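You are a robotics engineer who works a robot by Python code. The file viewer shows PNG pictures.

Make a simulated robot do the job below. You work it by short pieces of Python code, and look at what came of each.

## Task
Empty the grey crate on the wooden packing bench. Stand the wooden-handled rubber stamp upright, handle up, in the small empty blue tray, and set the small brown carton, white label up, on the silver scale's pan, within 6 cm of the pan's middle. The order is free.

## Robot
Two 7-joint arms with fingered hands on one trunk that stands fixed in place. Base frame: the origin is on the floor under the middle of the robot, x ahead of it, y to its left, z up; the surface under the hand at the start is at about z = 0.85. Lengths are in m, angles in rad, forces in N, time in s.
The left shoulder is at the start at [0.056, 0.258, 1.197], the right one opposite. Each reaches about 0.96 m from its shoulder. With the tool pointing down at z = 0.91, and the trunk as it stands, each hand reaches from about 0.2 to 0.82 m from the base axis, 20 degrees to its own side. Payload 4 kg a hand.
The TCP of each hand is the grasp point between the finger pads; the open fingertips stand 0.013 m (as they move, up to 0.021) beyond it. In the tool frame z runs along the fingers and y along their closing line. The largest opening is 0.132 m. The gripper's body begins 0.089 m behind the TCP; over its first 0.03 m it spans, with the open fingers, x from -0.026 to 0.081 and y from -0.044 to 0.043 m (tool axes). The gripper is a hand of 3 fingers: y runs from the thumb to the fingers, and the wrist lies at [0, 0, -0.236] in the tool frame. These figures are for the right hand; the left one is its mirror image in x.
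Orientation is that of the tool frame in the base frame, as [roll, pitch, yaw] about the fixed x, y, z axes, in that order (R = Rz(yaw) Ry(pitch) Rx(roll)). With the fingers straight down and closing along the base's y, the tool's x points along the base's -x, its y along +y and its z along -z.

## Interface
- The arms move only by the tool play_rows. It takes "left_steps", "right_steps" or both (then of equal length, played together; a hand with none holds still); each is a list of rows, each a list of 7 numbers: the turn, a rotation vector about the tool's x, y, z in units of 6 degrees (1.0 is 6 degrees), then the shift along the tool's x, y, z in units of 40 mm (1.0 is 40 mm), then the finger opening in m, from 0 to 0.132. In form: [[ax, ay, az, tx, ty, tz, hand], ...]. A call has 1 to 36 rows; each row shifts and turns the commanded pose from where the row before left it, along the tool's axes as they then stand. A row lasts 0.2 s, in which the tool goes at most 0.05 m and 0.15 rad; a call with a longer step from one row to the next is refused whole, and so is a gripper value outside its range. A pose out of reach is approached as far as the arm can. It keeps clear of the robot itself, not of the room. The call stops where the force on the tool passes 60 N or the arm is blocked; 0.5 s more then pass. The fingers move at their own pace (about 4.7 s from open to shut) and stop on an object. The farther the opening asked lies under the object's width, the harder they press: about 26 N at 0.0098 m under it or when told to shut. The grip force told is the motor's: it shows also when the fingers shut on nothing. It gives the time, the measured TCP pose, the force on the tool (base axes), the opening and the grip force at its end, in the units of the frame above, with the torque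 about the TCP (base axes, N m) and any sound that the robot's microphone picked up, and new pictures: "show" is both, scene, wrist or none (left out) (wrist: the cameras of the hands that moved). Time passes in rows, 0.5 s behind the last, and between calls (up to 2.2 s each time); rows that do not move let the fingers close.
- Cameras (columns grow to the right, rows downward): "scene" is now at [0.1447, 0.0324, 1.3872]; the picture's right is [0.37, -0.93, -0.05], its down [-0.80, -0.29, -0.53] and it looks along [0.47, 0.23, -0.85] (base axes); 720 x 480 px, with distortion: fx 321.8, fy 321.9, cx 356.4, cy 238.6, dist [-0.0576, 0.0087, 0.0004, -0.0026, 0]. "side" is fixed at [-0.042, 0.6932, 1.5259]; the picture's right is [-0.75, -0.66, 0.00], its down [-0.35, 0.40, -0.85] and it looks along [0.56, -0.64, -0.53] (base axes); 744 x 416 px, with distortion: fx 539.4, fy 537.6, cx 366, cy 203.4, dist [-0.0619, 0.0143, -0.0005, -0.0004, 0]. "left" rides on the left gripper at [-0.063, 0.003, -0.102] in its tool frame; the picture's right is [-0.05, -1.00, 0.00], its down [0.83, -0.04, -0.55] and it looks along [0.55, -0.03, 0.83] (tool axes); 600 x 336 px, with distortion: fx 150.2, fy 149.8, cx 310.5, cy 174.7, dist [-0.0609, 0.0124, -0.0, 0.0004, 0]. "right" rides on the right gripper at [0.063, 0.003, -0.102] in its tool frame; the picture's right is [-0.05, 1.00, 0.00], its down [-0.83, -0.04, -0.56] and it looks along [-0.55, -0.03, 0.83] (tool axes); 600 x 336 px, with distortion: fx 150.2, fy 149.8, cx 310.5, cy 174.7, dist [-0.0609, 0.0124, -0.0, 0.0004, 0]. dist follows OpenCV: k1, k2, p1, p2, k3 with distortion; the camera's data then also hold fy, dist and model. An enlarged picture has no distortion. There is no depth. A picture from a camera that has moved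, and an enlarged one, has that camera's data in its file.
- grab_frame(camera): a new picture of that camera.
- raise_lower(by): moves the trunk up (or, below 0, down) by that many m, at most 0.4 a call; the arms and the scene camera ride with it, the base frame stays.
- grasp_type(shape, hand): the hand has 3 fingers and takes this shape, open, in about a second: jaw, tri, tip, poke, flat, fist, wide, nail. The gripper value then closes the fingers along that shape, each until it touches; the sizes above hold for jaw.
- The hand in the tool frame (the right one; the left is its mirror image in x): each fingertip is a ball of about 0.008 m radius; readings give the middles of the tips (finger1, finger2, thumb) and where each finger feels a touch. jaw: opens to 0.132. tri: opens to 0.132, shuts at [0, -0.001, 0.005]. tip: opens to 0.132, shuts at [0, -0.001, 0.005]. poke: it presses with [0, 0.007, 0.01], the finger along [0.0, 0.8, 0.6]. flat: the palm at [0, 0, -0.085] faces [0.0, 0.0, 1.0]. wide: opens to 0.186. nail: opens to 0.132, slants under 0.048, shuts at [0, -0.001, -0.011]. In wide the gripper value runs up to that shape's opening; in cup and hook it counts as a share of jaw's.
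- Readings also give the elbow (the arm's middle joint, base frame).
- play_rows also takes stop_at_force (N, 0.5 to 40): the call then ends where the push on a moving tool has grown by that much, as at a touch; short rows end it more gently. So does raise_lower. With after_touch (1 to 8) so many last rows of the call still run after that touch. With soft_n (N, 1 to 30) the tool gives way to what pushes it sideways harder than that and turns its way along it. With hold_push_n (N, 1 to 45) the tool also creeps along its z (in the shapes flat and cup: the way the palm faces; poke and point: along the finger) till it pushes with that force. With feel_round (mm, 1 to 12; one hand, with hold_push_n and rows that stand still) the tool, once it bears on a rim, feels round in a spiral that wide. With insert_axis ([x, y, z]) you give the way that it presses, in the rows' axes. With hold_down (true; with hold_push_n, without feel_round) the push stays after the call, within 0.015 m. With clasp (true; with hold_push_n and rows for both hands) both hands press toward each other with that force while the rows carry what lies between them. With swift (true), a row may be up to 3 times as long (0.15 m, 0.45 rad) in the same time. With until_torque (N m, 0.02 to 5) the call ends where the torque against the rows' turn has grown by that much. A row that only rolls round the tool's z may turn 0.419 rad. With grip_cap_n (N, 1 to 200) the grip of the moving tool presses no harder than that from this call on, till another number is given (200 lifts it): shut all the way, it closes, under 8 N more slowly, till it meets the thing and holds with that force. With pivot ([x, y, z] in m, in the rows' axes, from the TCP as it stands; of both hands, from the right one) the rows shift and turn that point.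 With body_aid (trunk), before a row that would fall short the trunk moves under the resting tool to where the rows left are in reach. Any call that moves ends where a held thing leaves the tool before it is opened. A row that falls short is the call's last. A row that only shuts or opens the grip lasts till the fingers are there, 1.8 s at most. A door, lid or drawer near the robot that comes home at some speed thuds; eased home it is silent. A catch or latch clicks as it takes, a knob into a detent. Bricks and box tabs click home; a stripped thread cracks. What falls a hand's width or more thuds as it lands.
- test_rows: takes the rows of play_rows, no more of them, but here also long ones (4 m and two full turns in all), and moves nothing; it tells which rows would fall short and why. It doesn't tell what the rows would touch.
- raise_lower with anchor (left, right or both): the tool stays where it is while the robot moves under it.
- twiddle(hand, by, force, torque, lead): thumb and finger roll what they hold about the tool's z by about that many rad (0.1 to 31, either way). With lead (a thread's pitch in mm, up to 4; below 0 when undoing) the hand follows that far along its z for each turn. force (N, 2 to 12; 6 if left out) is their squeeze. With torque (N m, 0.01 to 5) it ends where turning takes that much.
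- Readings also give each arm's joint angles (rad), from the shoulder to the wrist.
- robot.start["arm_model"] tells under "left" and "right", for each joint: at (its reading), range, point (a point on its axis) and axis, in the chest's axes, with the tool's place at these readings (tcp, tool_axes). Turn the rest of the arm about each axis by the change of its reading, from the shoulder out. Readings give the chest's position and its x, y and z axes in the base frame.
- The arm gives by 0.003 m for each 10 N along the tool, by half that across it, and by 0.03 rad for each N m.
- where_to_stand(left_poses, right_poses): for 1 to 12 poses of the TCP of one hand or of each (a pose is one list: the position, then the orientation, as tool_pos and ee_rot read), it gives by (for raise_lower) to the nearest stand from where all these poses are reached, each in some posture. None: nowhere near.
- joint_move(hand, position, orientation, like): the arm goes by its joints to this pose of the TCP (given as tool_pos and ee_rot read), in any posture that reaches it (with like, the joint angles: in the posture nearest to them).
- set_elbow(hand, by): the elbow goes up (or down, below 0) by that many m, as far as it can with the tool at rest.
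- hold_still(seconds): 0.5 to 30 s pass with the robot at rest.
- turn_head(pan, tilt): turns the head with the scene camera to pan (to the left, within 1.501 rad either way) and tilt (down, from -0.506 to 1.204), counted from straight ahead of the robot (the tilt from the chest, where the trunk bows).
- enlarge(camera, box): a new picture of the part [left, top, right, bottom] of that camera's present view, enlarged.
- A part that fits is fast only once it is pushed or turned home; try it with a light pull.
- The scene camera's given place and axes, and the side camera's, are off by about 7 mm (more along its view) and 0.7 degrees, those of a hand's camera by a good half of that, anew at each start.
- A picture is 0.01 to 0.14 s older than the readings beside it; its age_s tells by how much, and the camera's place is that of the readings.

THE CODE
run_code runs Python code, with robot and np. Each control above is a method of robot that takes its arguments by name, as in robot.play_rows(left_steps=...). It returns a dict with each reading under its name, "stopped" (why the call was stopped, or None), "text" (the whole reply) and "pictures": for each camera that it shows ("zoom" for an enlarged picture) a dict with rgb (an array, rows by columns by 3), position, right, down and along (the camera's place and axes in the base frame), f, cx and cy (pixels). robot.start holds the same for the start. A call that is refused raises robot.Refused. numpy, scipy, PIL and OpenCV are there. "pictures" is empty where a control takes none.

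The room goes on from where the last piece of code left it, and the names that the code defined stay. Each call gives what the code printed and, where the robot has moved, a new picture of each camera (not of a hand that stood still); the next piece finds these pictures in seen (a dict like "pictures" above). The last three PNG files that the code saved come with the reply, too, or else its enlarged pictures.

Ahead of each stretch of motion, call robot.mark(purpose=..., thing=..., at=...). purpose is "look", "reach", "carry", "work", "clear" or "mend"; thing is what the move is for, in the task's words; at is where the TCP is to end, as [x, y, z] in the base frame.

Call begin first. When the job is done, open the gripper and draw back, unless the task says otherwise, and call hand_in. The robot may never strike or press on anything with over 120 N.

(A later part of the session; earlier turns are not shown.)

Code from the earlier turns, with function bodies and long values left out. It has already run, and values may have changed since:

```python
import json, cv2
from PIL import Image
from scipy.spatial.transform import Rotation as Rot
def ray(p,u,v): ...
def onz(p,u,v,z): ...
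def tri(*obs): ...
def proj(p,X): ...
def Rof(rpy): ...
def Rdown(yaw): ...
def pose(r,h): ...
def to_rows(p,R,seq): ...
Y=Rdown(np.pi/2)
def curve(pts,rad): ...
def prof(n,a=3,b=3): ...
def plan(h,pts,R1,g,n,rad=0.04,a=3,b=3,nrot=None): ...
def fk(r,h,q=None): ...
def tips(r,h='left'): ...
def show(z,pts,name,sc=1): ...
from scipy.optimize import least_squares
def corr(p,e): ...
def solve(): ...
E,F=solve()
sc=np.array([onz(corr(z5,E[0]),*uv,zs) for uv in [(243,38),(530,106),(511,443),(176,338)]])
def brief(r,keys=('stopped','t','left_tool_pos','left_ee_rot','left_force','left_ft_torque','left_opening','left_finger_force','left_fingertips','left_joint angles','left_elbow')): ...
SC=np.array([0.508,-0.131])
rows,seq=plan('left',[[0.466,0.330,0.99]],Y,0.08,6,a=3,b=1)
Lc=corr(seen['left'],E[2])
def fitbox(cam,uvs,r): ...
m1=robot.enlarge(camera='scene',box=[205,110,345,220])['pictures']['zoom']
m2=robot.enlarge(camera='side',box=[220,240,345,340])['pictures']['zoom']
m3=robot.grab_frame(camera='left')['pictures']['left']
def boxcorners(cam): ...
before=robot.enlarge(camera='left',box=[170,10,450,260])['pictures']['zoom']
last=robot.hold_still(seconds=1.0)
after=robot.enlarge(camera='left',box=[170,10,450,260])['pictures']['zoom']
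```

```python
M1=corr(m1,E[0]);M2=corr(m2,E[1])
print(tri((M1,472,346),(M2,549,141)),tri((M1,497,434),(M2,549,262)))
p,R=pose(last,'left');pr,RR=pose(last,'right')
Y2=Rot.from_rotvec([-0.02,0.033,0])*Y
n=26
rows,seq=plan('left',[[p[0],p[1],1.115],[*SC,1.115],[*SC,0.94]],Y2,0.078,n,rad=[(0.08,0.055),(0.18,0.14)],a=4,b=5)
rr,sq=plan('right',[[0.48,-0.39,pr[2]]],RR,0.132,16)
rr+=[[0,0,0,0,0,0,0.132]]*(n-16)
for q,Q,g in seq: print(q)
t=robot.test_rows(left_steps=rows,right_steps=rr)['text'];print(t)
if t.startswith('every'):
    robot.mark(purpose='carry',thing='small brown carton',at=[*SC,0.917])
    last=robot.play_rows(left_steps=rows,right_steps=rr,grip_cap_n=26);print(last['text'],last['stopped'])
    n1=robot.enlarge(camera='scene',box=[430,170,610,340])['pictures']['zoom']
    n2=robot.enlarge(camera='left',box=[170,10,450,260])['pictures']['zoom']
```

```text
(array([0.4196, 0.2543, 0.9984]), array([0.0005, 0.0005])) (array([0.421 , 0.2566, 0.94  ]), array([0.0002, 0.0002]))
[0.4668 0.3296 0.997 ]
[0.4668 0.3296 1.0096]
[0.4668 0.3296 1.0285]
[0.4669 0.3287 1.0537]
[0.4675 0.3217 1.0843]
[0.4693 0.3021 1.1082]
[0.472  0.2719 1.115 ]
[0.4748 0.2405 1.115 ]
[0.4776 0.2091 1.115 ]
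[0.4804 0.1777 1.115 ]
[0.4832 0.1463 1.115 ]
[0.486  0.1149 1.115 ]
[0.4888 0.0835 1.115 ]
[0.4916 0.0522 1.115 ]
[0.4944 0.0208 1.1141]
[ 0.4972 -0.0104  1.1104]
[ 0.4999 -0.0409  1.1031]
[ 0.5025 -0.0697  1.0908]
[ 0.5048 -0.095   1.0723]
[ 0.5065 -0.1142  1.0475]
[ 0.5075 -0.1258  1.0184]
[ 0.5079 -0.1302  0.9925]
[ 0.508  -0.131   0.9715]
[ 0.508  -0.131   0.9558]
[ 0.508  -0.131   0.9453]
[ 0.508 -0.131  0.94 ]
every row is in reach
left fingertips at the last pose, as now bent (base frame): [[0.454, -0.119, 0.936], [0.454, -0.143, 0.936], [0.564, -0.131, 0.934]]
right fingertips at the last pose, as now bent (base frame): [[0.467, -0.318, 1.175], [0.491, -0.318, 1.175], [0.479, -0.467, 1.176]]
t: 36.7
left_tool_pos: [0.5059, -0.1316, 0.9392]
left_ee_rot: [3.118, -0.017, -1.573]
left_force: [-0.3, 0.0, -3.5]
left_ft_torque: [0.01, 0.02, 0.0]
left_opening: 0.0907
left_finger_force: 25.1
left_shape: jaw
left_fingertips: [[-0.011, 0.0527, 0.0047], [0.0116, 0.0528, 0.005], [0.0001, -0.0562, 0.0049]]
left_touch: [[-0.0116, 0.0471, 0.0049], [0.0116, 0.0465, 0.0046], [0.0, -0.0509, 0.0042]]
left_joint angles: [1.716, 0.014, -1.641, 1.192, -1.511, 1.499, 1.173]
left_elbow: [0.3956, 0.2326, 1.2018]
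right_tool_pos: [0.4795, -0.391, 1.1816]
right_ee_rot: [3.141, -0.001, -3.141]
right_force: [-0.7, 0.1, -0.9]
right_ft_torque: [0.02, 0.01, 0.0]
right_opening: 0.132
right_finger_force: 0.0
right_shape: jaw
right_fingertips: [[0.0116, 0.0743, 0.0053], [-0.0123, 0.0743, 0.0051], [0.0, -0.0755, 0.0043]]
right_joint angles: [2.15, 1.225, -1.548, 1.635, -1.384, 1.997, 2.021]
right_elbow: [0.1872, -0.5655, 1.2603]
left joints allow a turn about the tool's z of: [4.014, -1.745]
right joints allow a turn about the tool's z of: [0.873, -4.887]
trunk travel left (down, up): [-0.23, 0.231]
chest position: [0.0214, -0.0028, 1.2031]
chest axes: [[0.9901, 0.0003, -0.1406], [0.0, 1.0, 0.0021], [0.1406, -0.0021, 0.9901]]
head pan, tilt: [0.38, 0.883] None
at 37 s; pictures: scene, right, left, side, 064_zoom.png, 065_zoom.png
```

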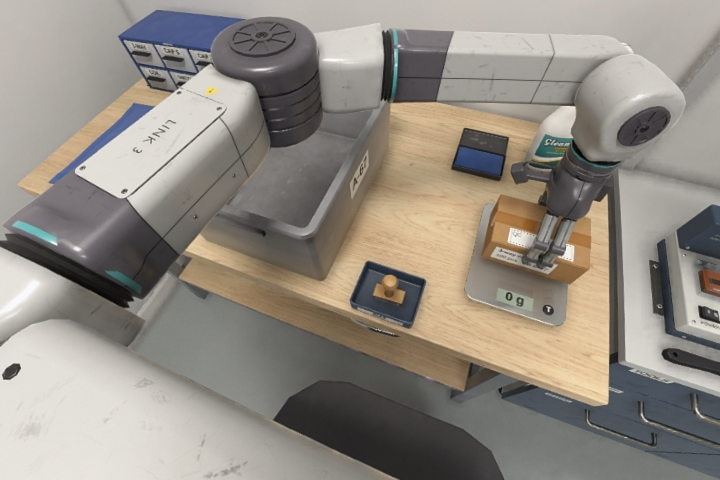

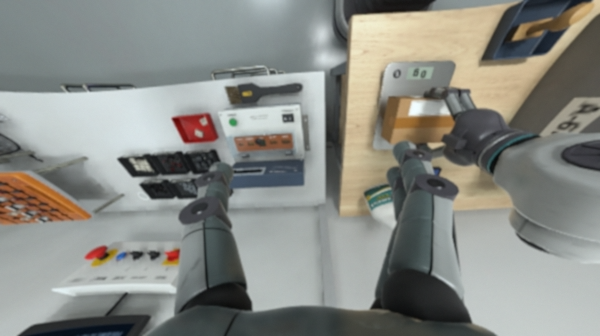

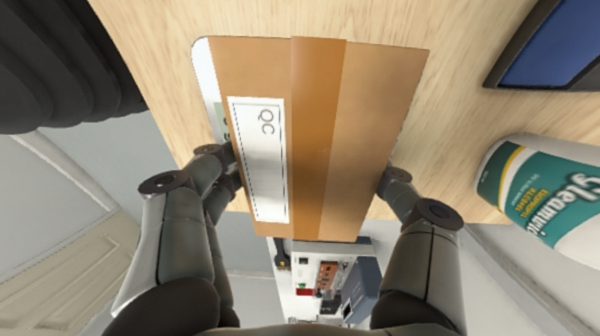

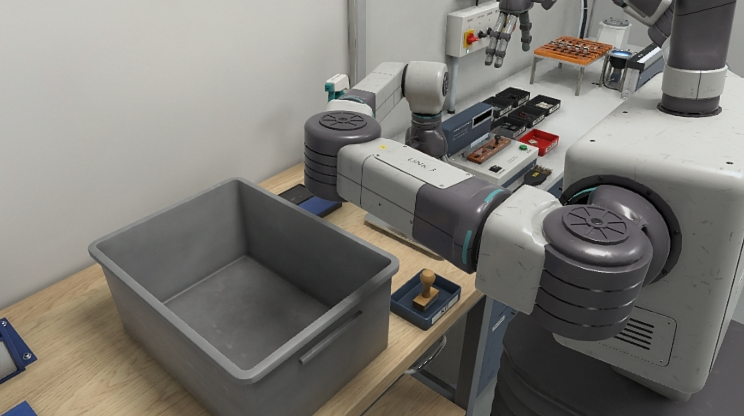

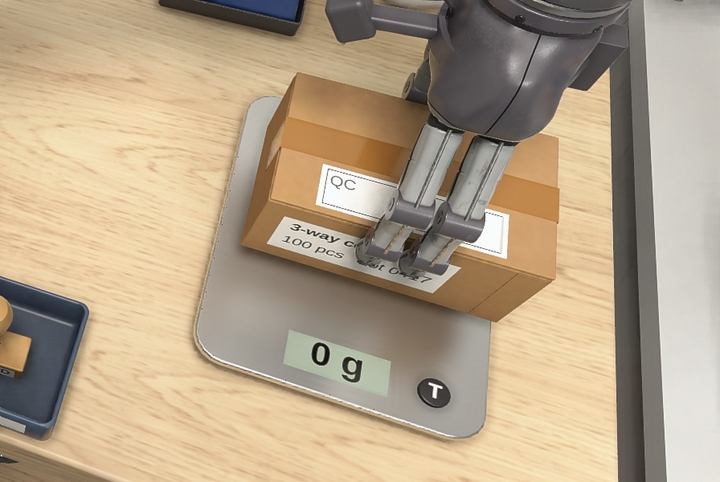

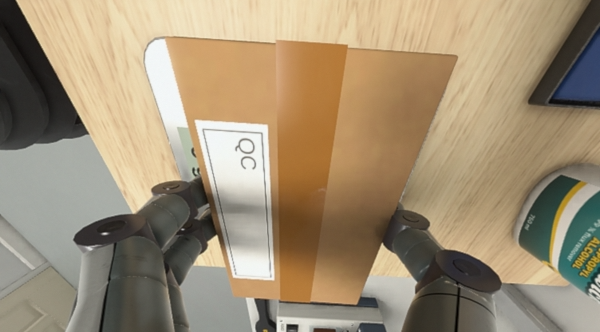

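```python
rows,seq=plan('left',[[0.507,-0.131,0.911]],Y2,0.078,10,a=0,b=5)
last=robot.play_rows(left_steps=rows,stop_at_force=3.0);brief(last)
n3=robot.enlarge(camera='scene',box=[430,170,610,340])['pictures']['zoom']
```

```text
t: 39.1
left_tool_pos: [0.507, -0.1311, 0.916]
left_ee_rot: [3.107, -0.02, -1.572]
left_force: [0.2, 0.8, -2.7]
left_ft_torque: [0.0, 0.04, 0.03]
left_opening: 0.0907
left_finger_force: 26.1
left_shape: jaw
left_fingertips: [[-0.011, 0.0527, 0.0047], [0.0116, 0.0528, 0.005], [0.0001, -0.0562, 0.0049]]
left_touch: [[-0.0122, 0.0463, 0.0045], [0.0124, 0.0466, 0.0052], [-0.0001, -0.0508, 0.0048]]
left_joint angles: [1.681, 0.01, -1.66, 1.176, -1.525, 1.471, 1.161]
left_elbow: [0.3957, 0.2308, 1.1885]
left joints allow a turn about the tool's z of: [4.014, -1.745]
chest position: [0.0215, -0.003, 1.203]
stopped in row 9 (left hand): the force on the tool changed by as much as was asked; the commanded pose now lies on the row's line, as far along as the tool got 
stopped: stopped in row 9 (left hand): the force on the tool changed by as much as was asked; the commanded pose now lies on the row's line, as far along as the tool got
at 39 s; pictures: scene, left, side, 068_zoom.png
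```

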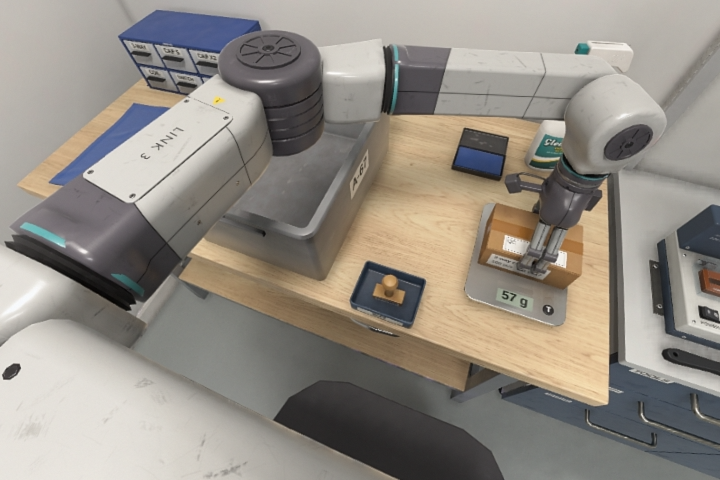

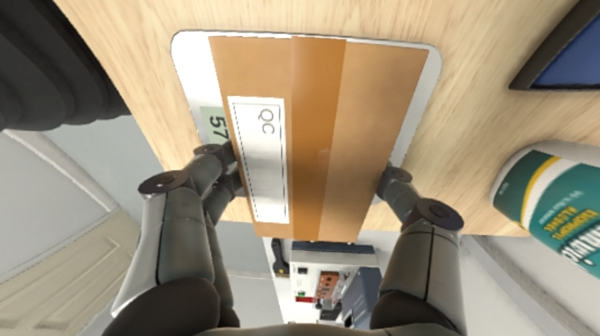

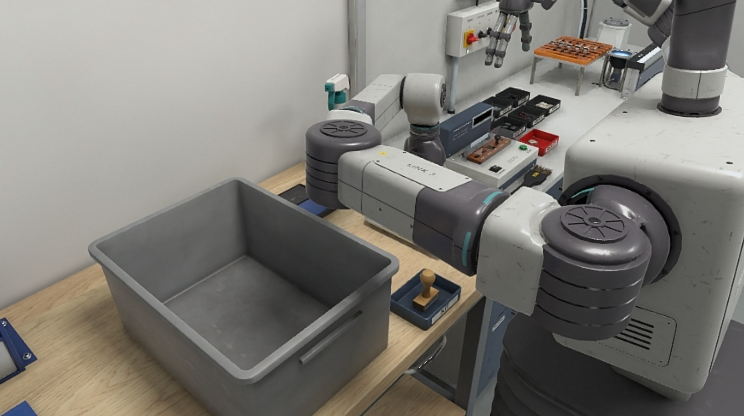

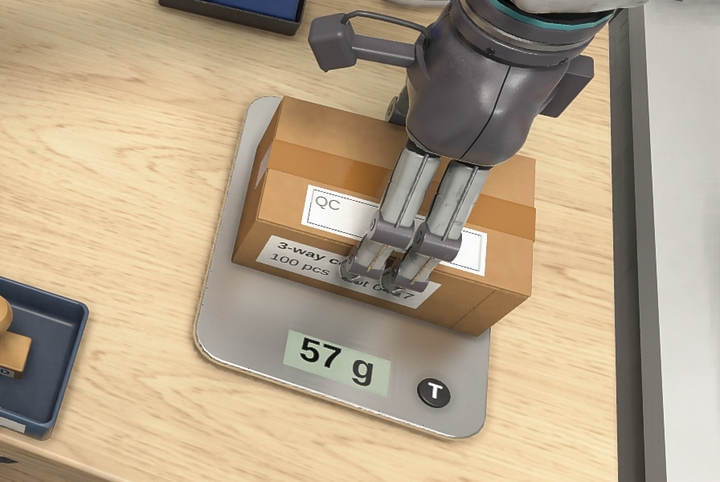

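```python
up=[0.50,-0.125,1.07]
robot.mark(purpose='clear',thing='small brown carton',at=up)
rows,seq=plan('left',[np.array(up)+[0,0,0.001]],Y,0.132,8,a=3,b=2)
last=robot.play_rows(left_steps=[[0,0,0,0,0,0.025,0.078],[0,0,0,0,0,0,0.122]]+rows);brief(last)
f1=robot.enlarge(camera='scene',box=[335,170,610,345])['pictures']['zoom']
f2=robot.enlarge(camera='side',box=[80,165,480,410])['pictures']['zoom']
f3=robot.enlarge(camera='left',box=[210,50,420,170])['pictures']['zoom']
```

```text
t: 42.8
left_tool_pos: [0.5008, -0.1243, 1.0695]
left_ee_rot: [-3.14, -0.004, -1.573]
left_force: [-0.4, -0.5, 0.7]
left_ft_torque: [-0.02, -0.01, 0.01]
left_opening: 0.1316
left_finger_force: 0.0
left_shape: jaw
left_fingertips: [[-0.0125, 0.0737, 0.0047], [0.0116, 0.0739, 0.0052], [0.0001, -0.0748, 0.0034]]
left_joint angles: [1.892, 0.026, -1.527, 1.204, -1.419, 1.674, 1.189]
left_elbow: [0.3882, 0.2347, 1.2627]
left joints allow a turn about the tool's z of: [4.189, -1.745]
chest position: [0.021, -0.0029, 1.2031] 
stopped: None
at 43 s; pictures: scene, left, side, 071_zoom.png, 072_zoom.png, 073_zoom.png
```

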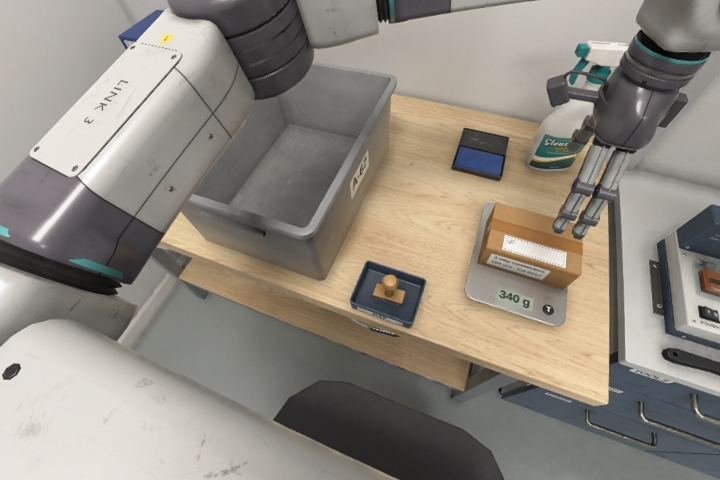

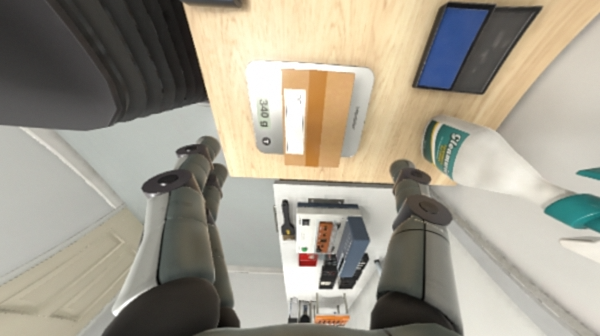

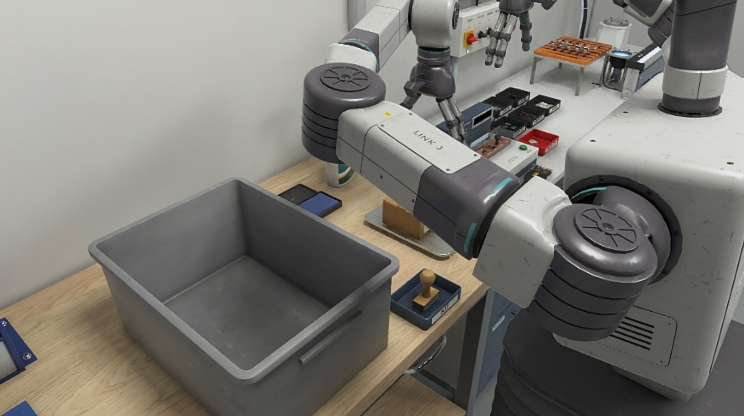

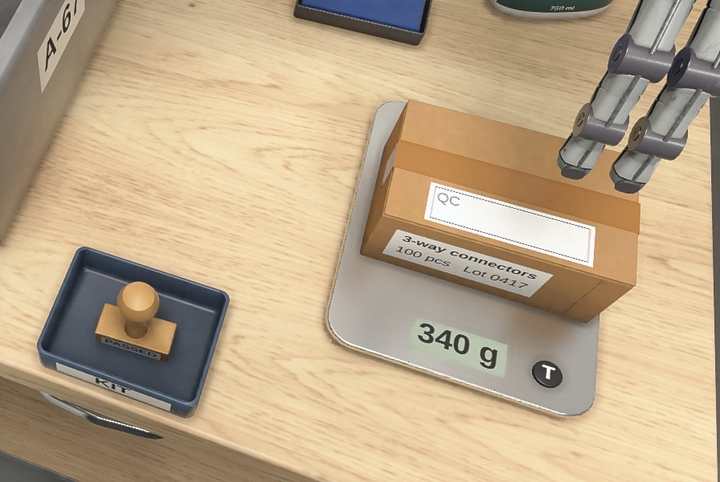

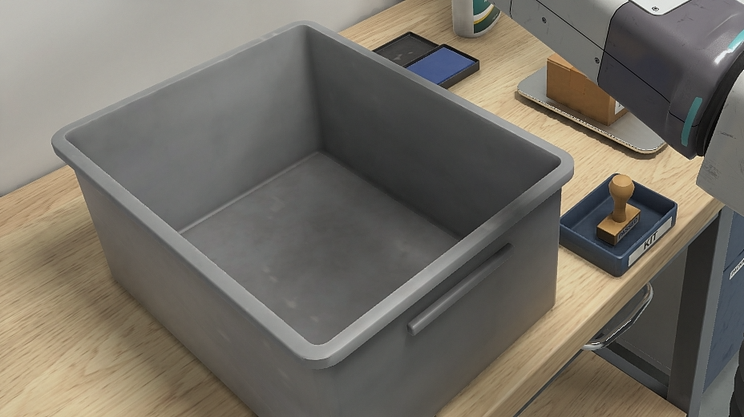

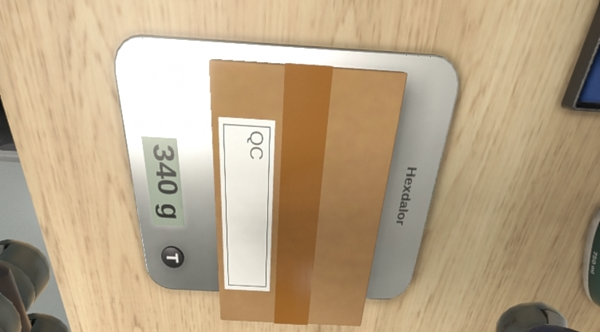

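```python
F3=corr(f3,E[2])
cq=np.array([onz(F3,*uv,0.929) for uv in [(210,61),(407,73),(361,326),(221,320)]]);print(cq,cq.mean(0))
print('pan middle',sc.mean(0),'offset',np.linalg.norm(cq.mean(0)[:2]-sc.mean(0)[:2]))
print('T now',onz(F3,172,257,0.8715),F['T'])
```

```text
[[ 0.4608 -0.0586  0.929 ]
 [ 0.5589 -0.0582  0.929 ]
 [ 0.5595 -0.2063  0.929 ]
 [ 0.4601 -0.2068  0.929 ]] [ 0.5098 -0.1325  0.929 ]
pan middle [ 0.4998 -0.1312  0.869 ] offset 0.01011421283732495
T now [ 0.414  -0.1851  0.8715] [ 0.4147 -0.186   0.8715]
at 43 s; pictures: none, as the robot has not moved
```

Request:
hand_in()

```text
Handed in.
```

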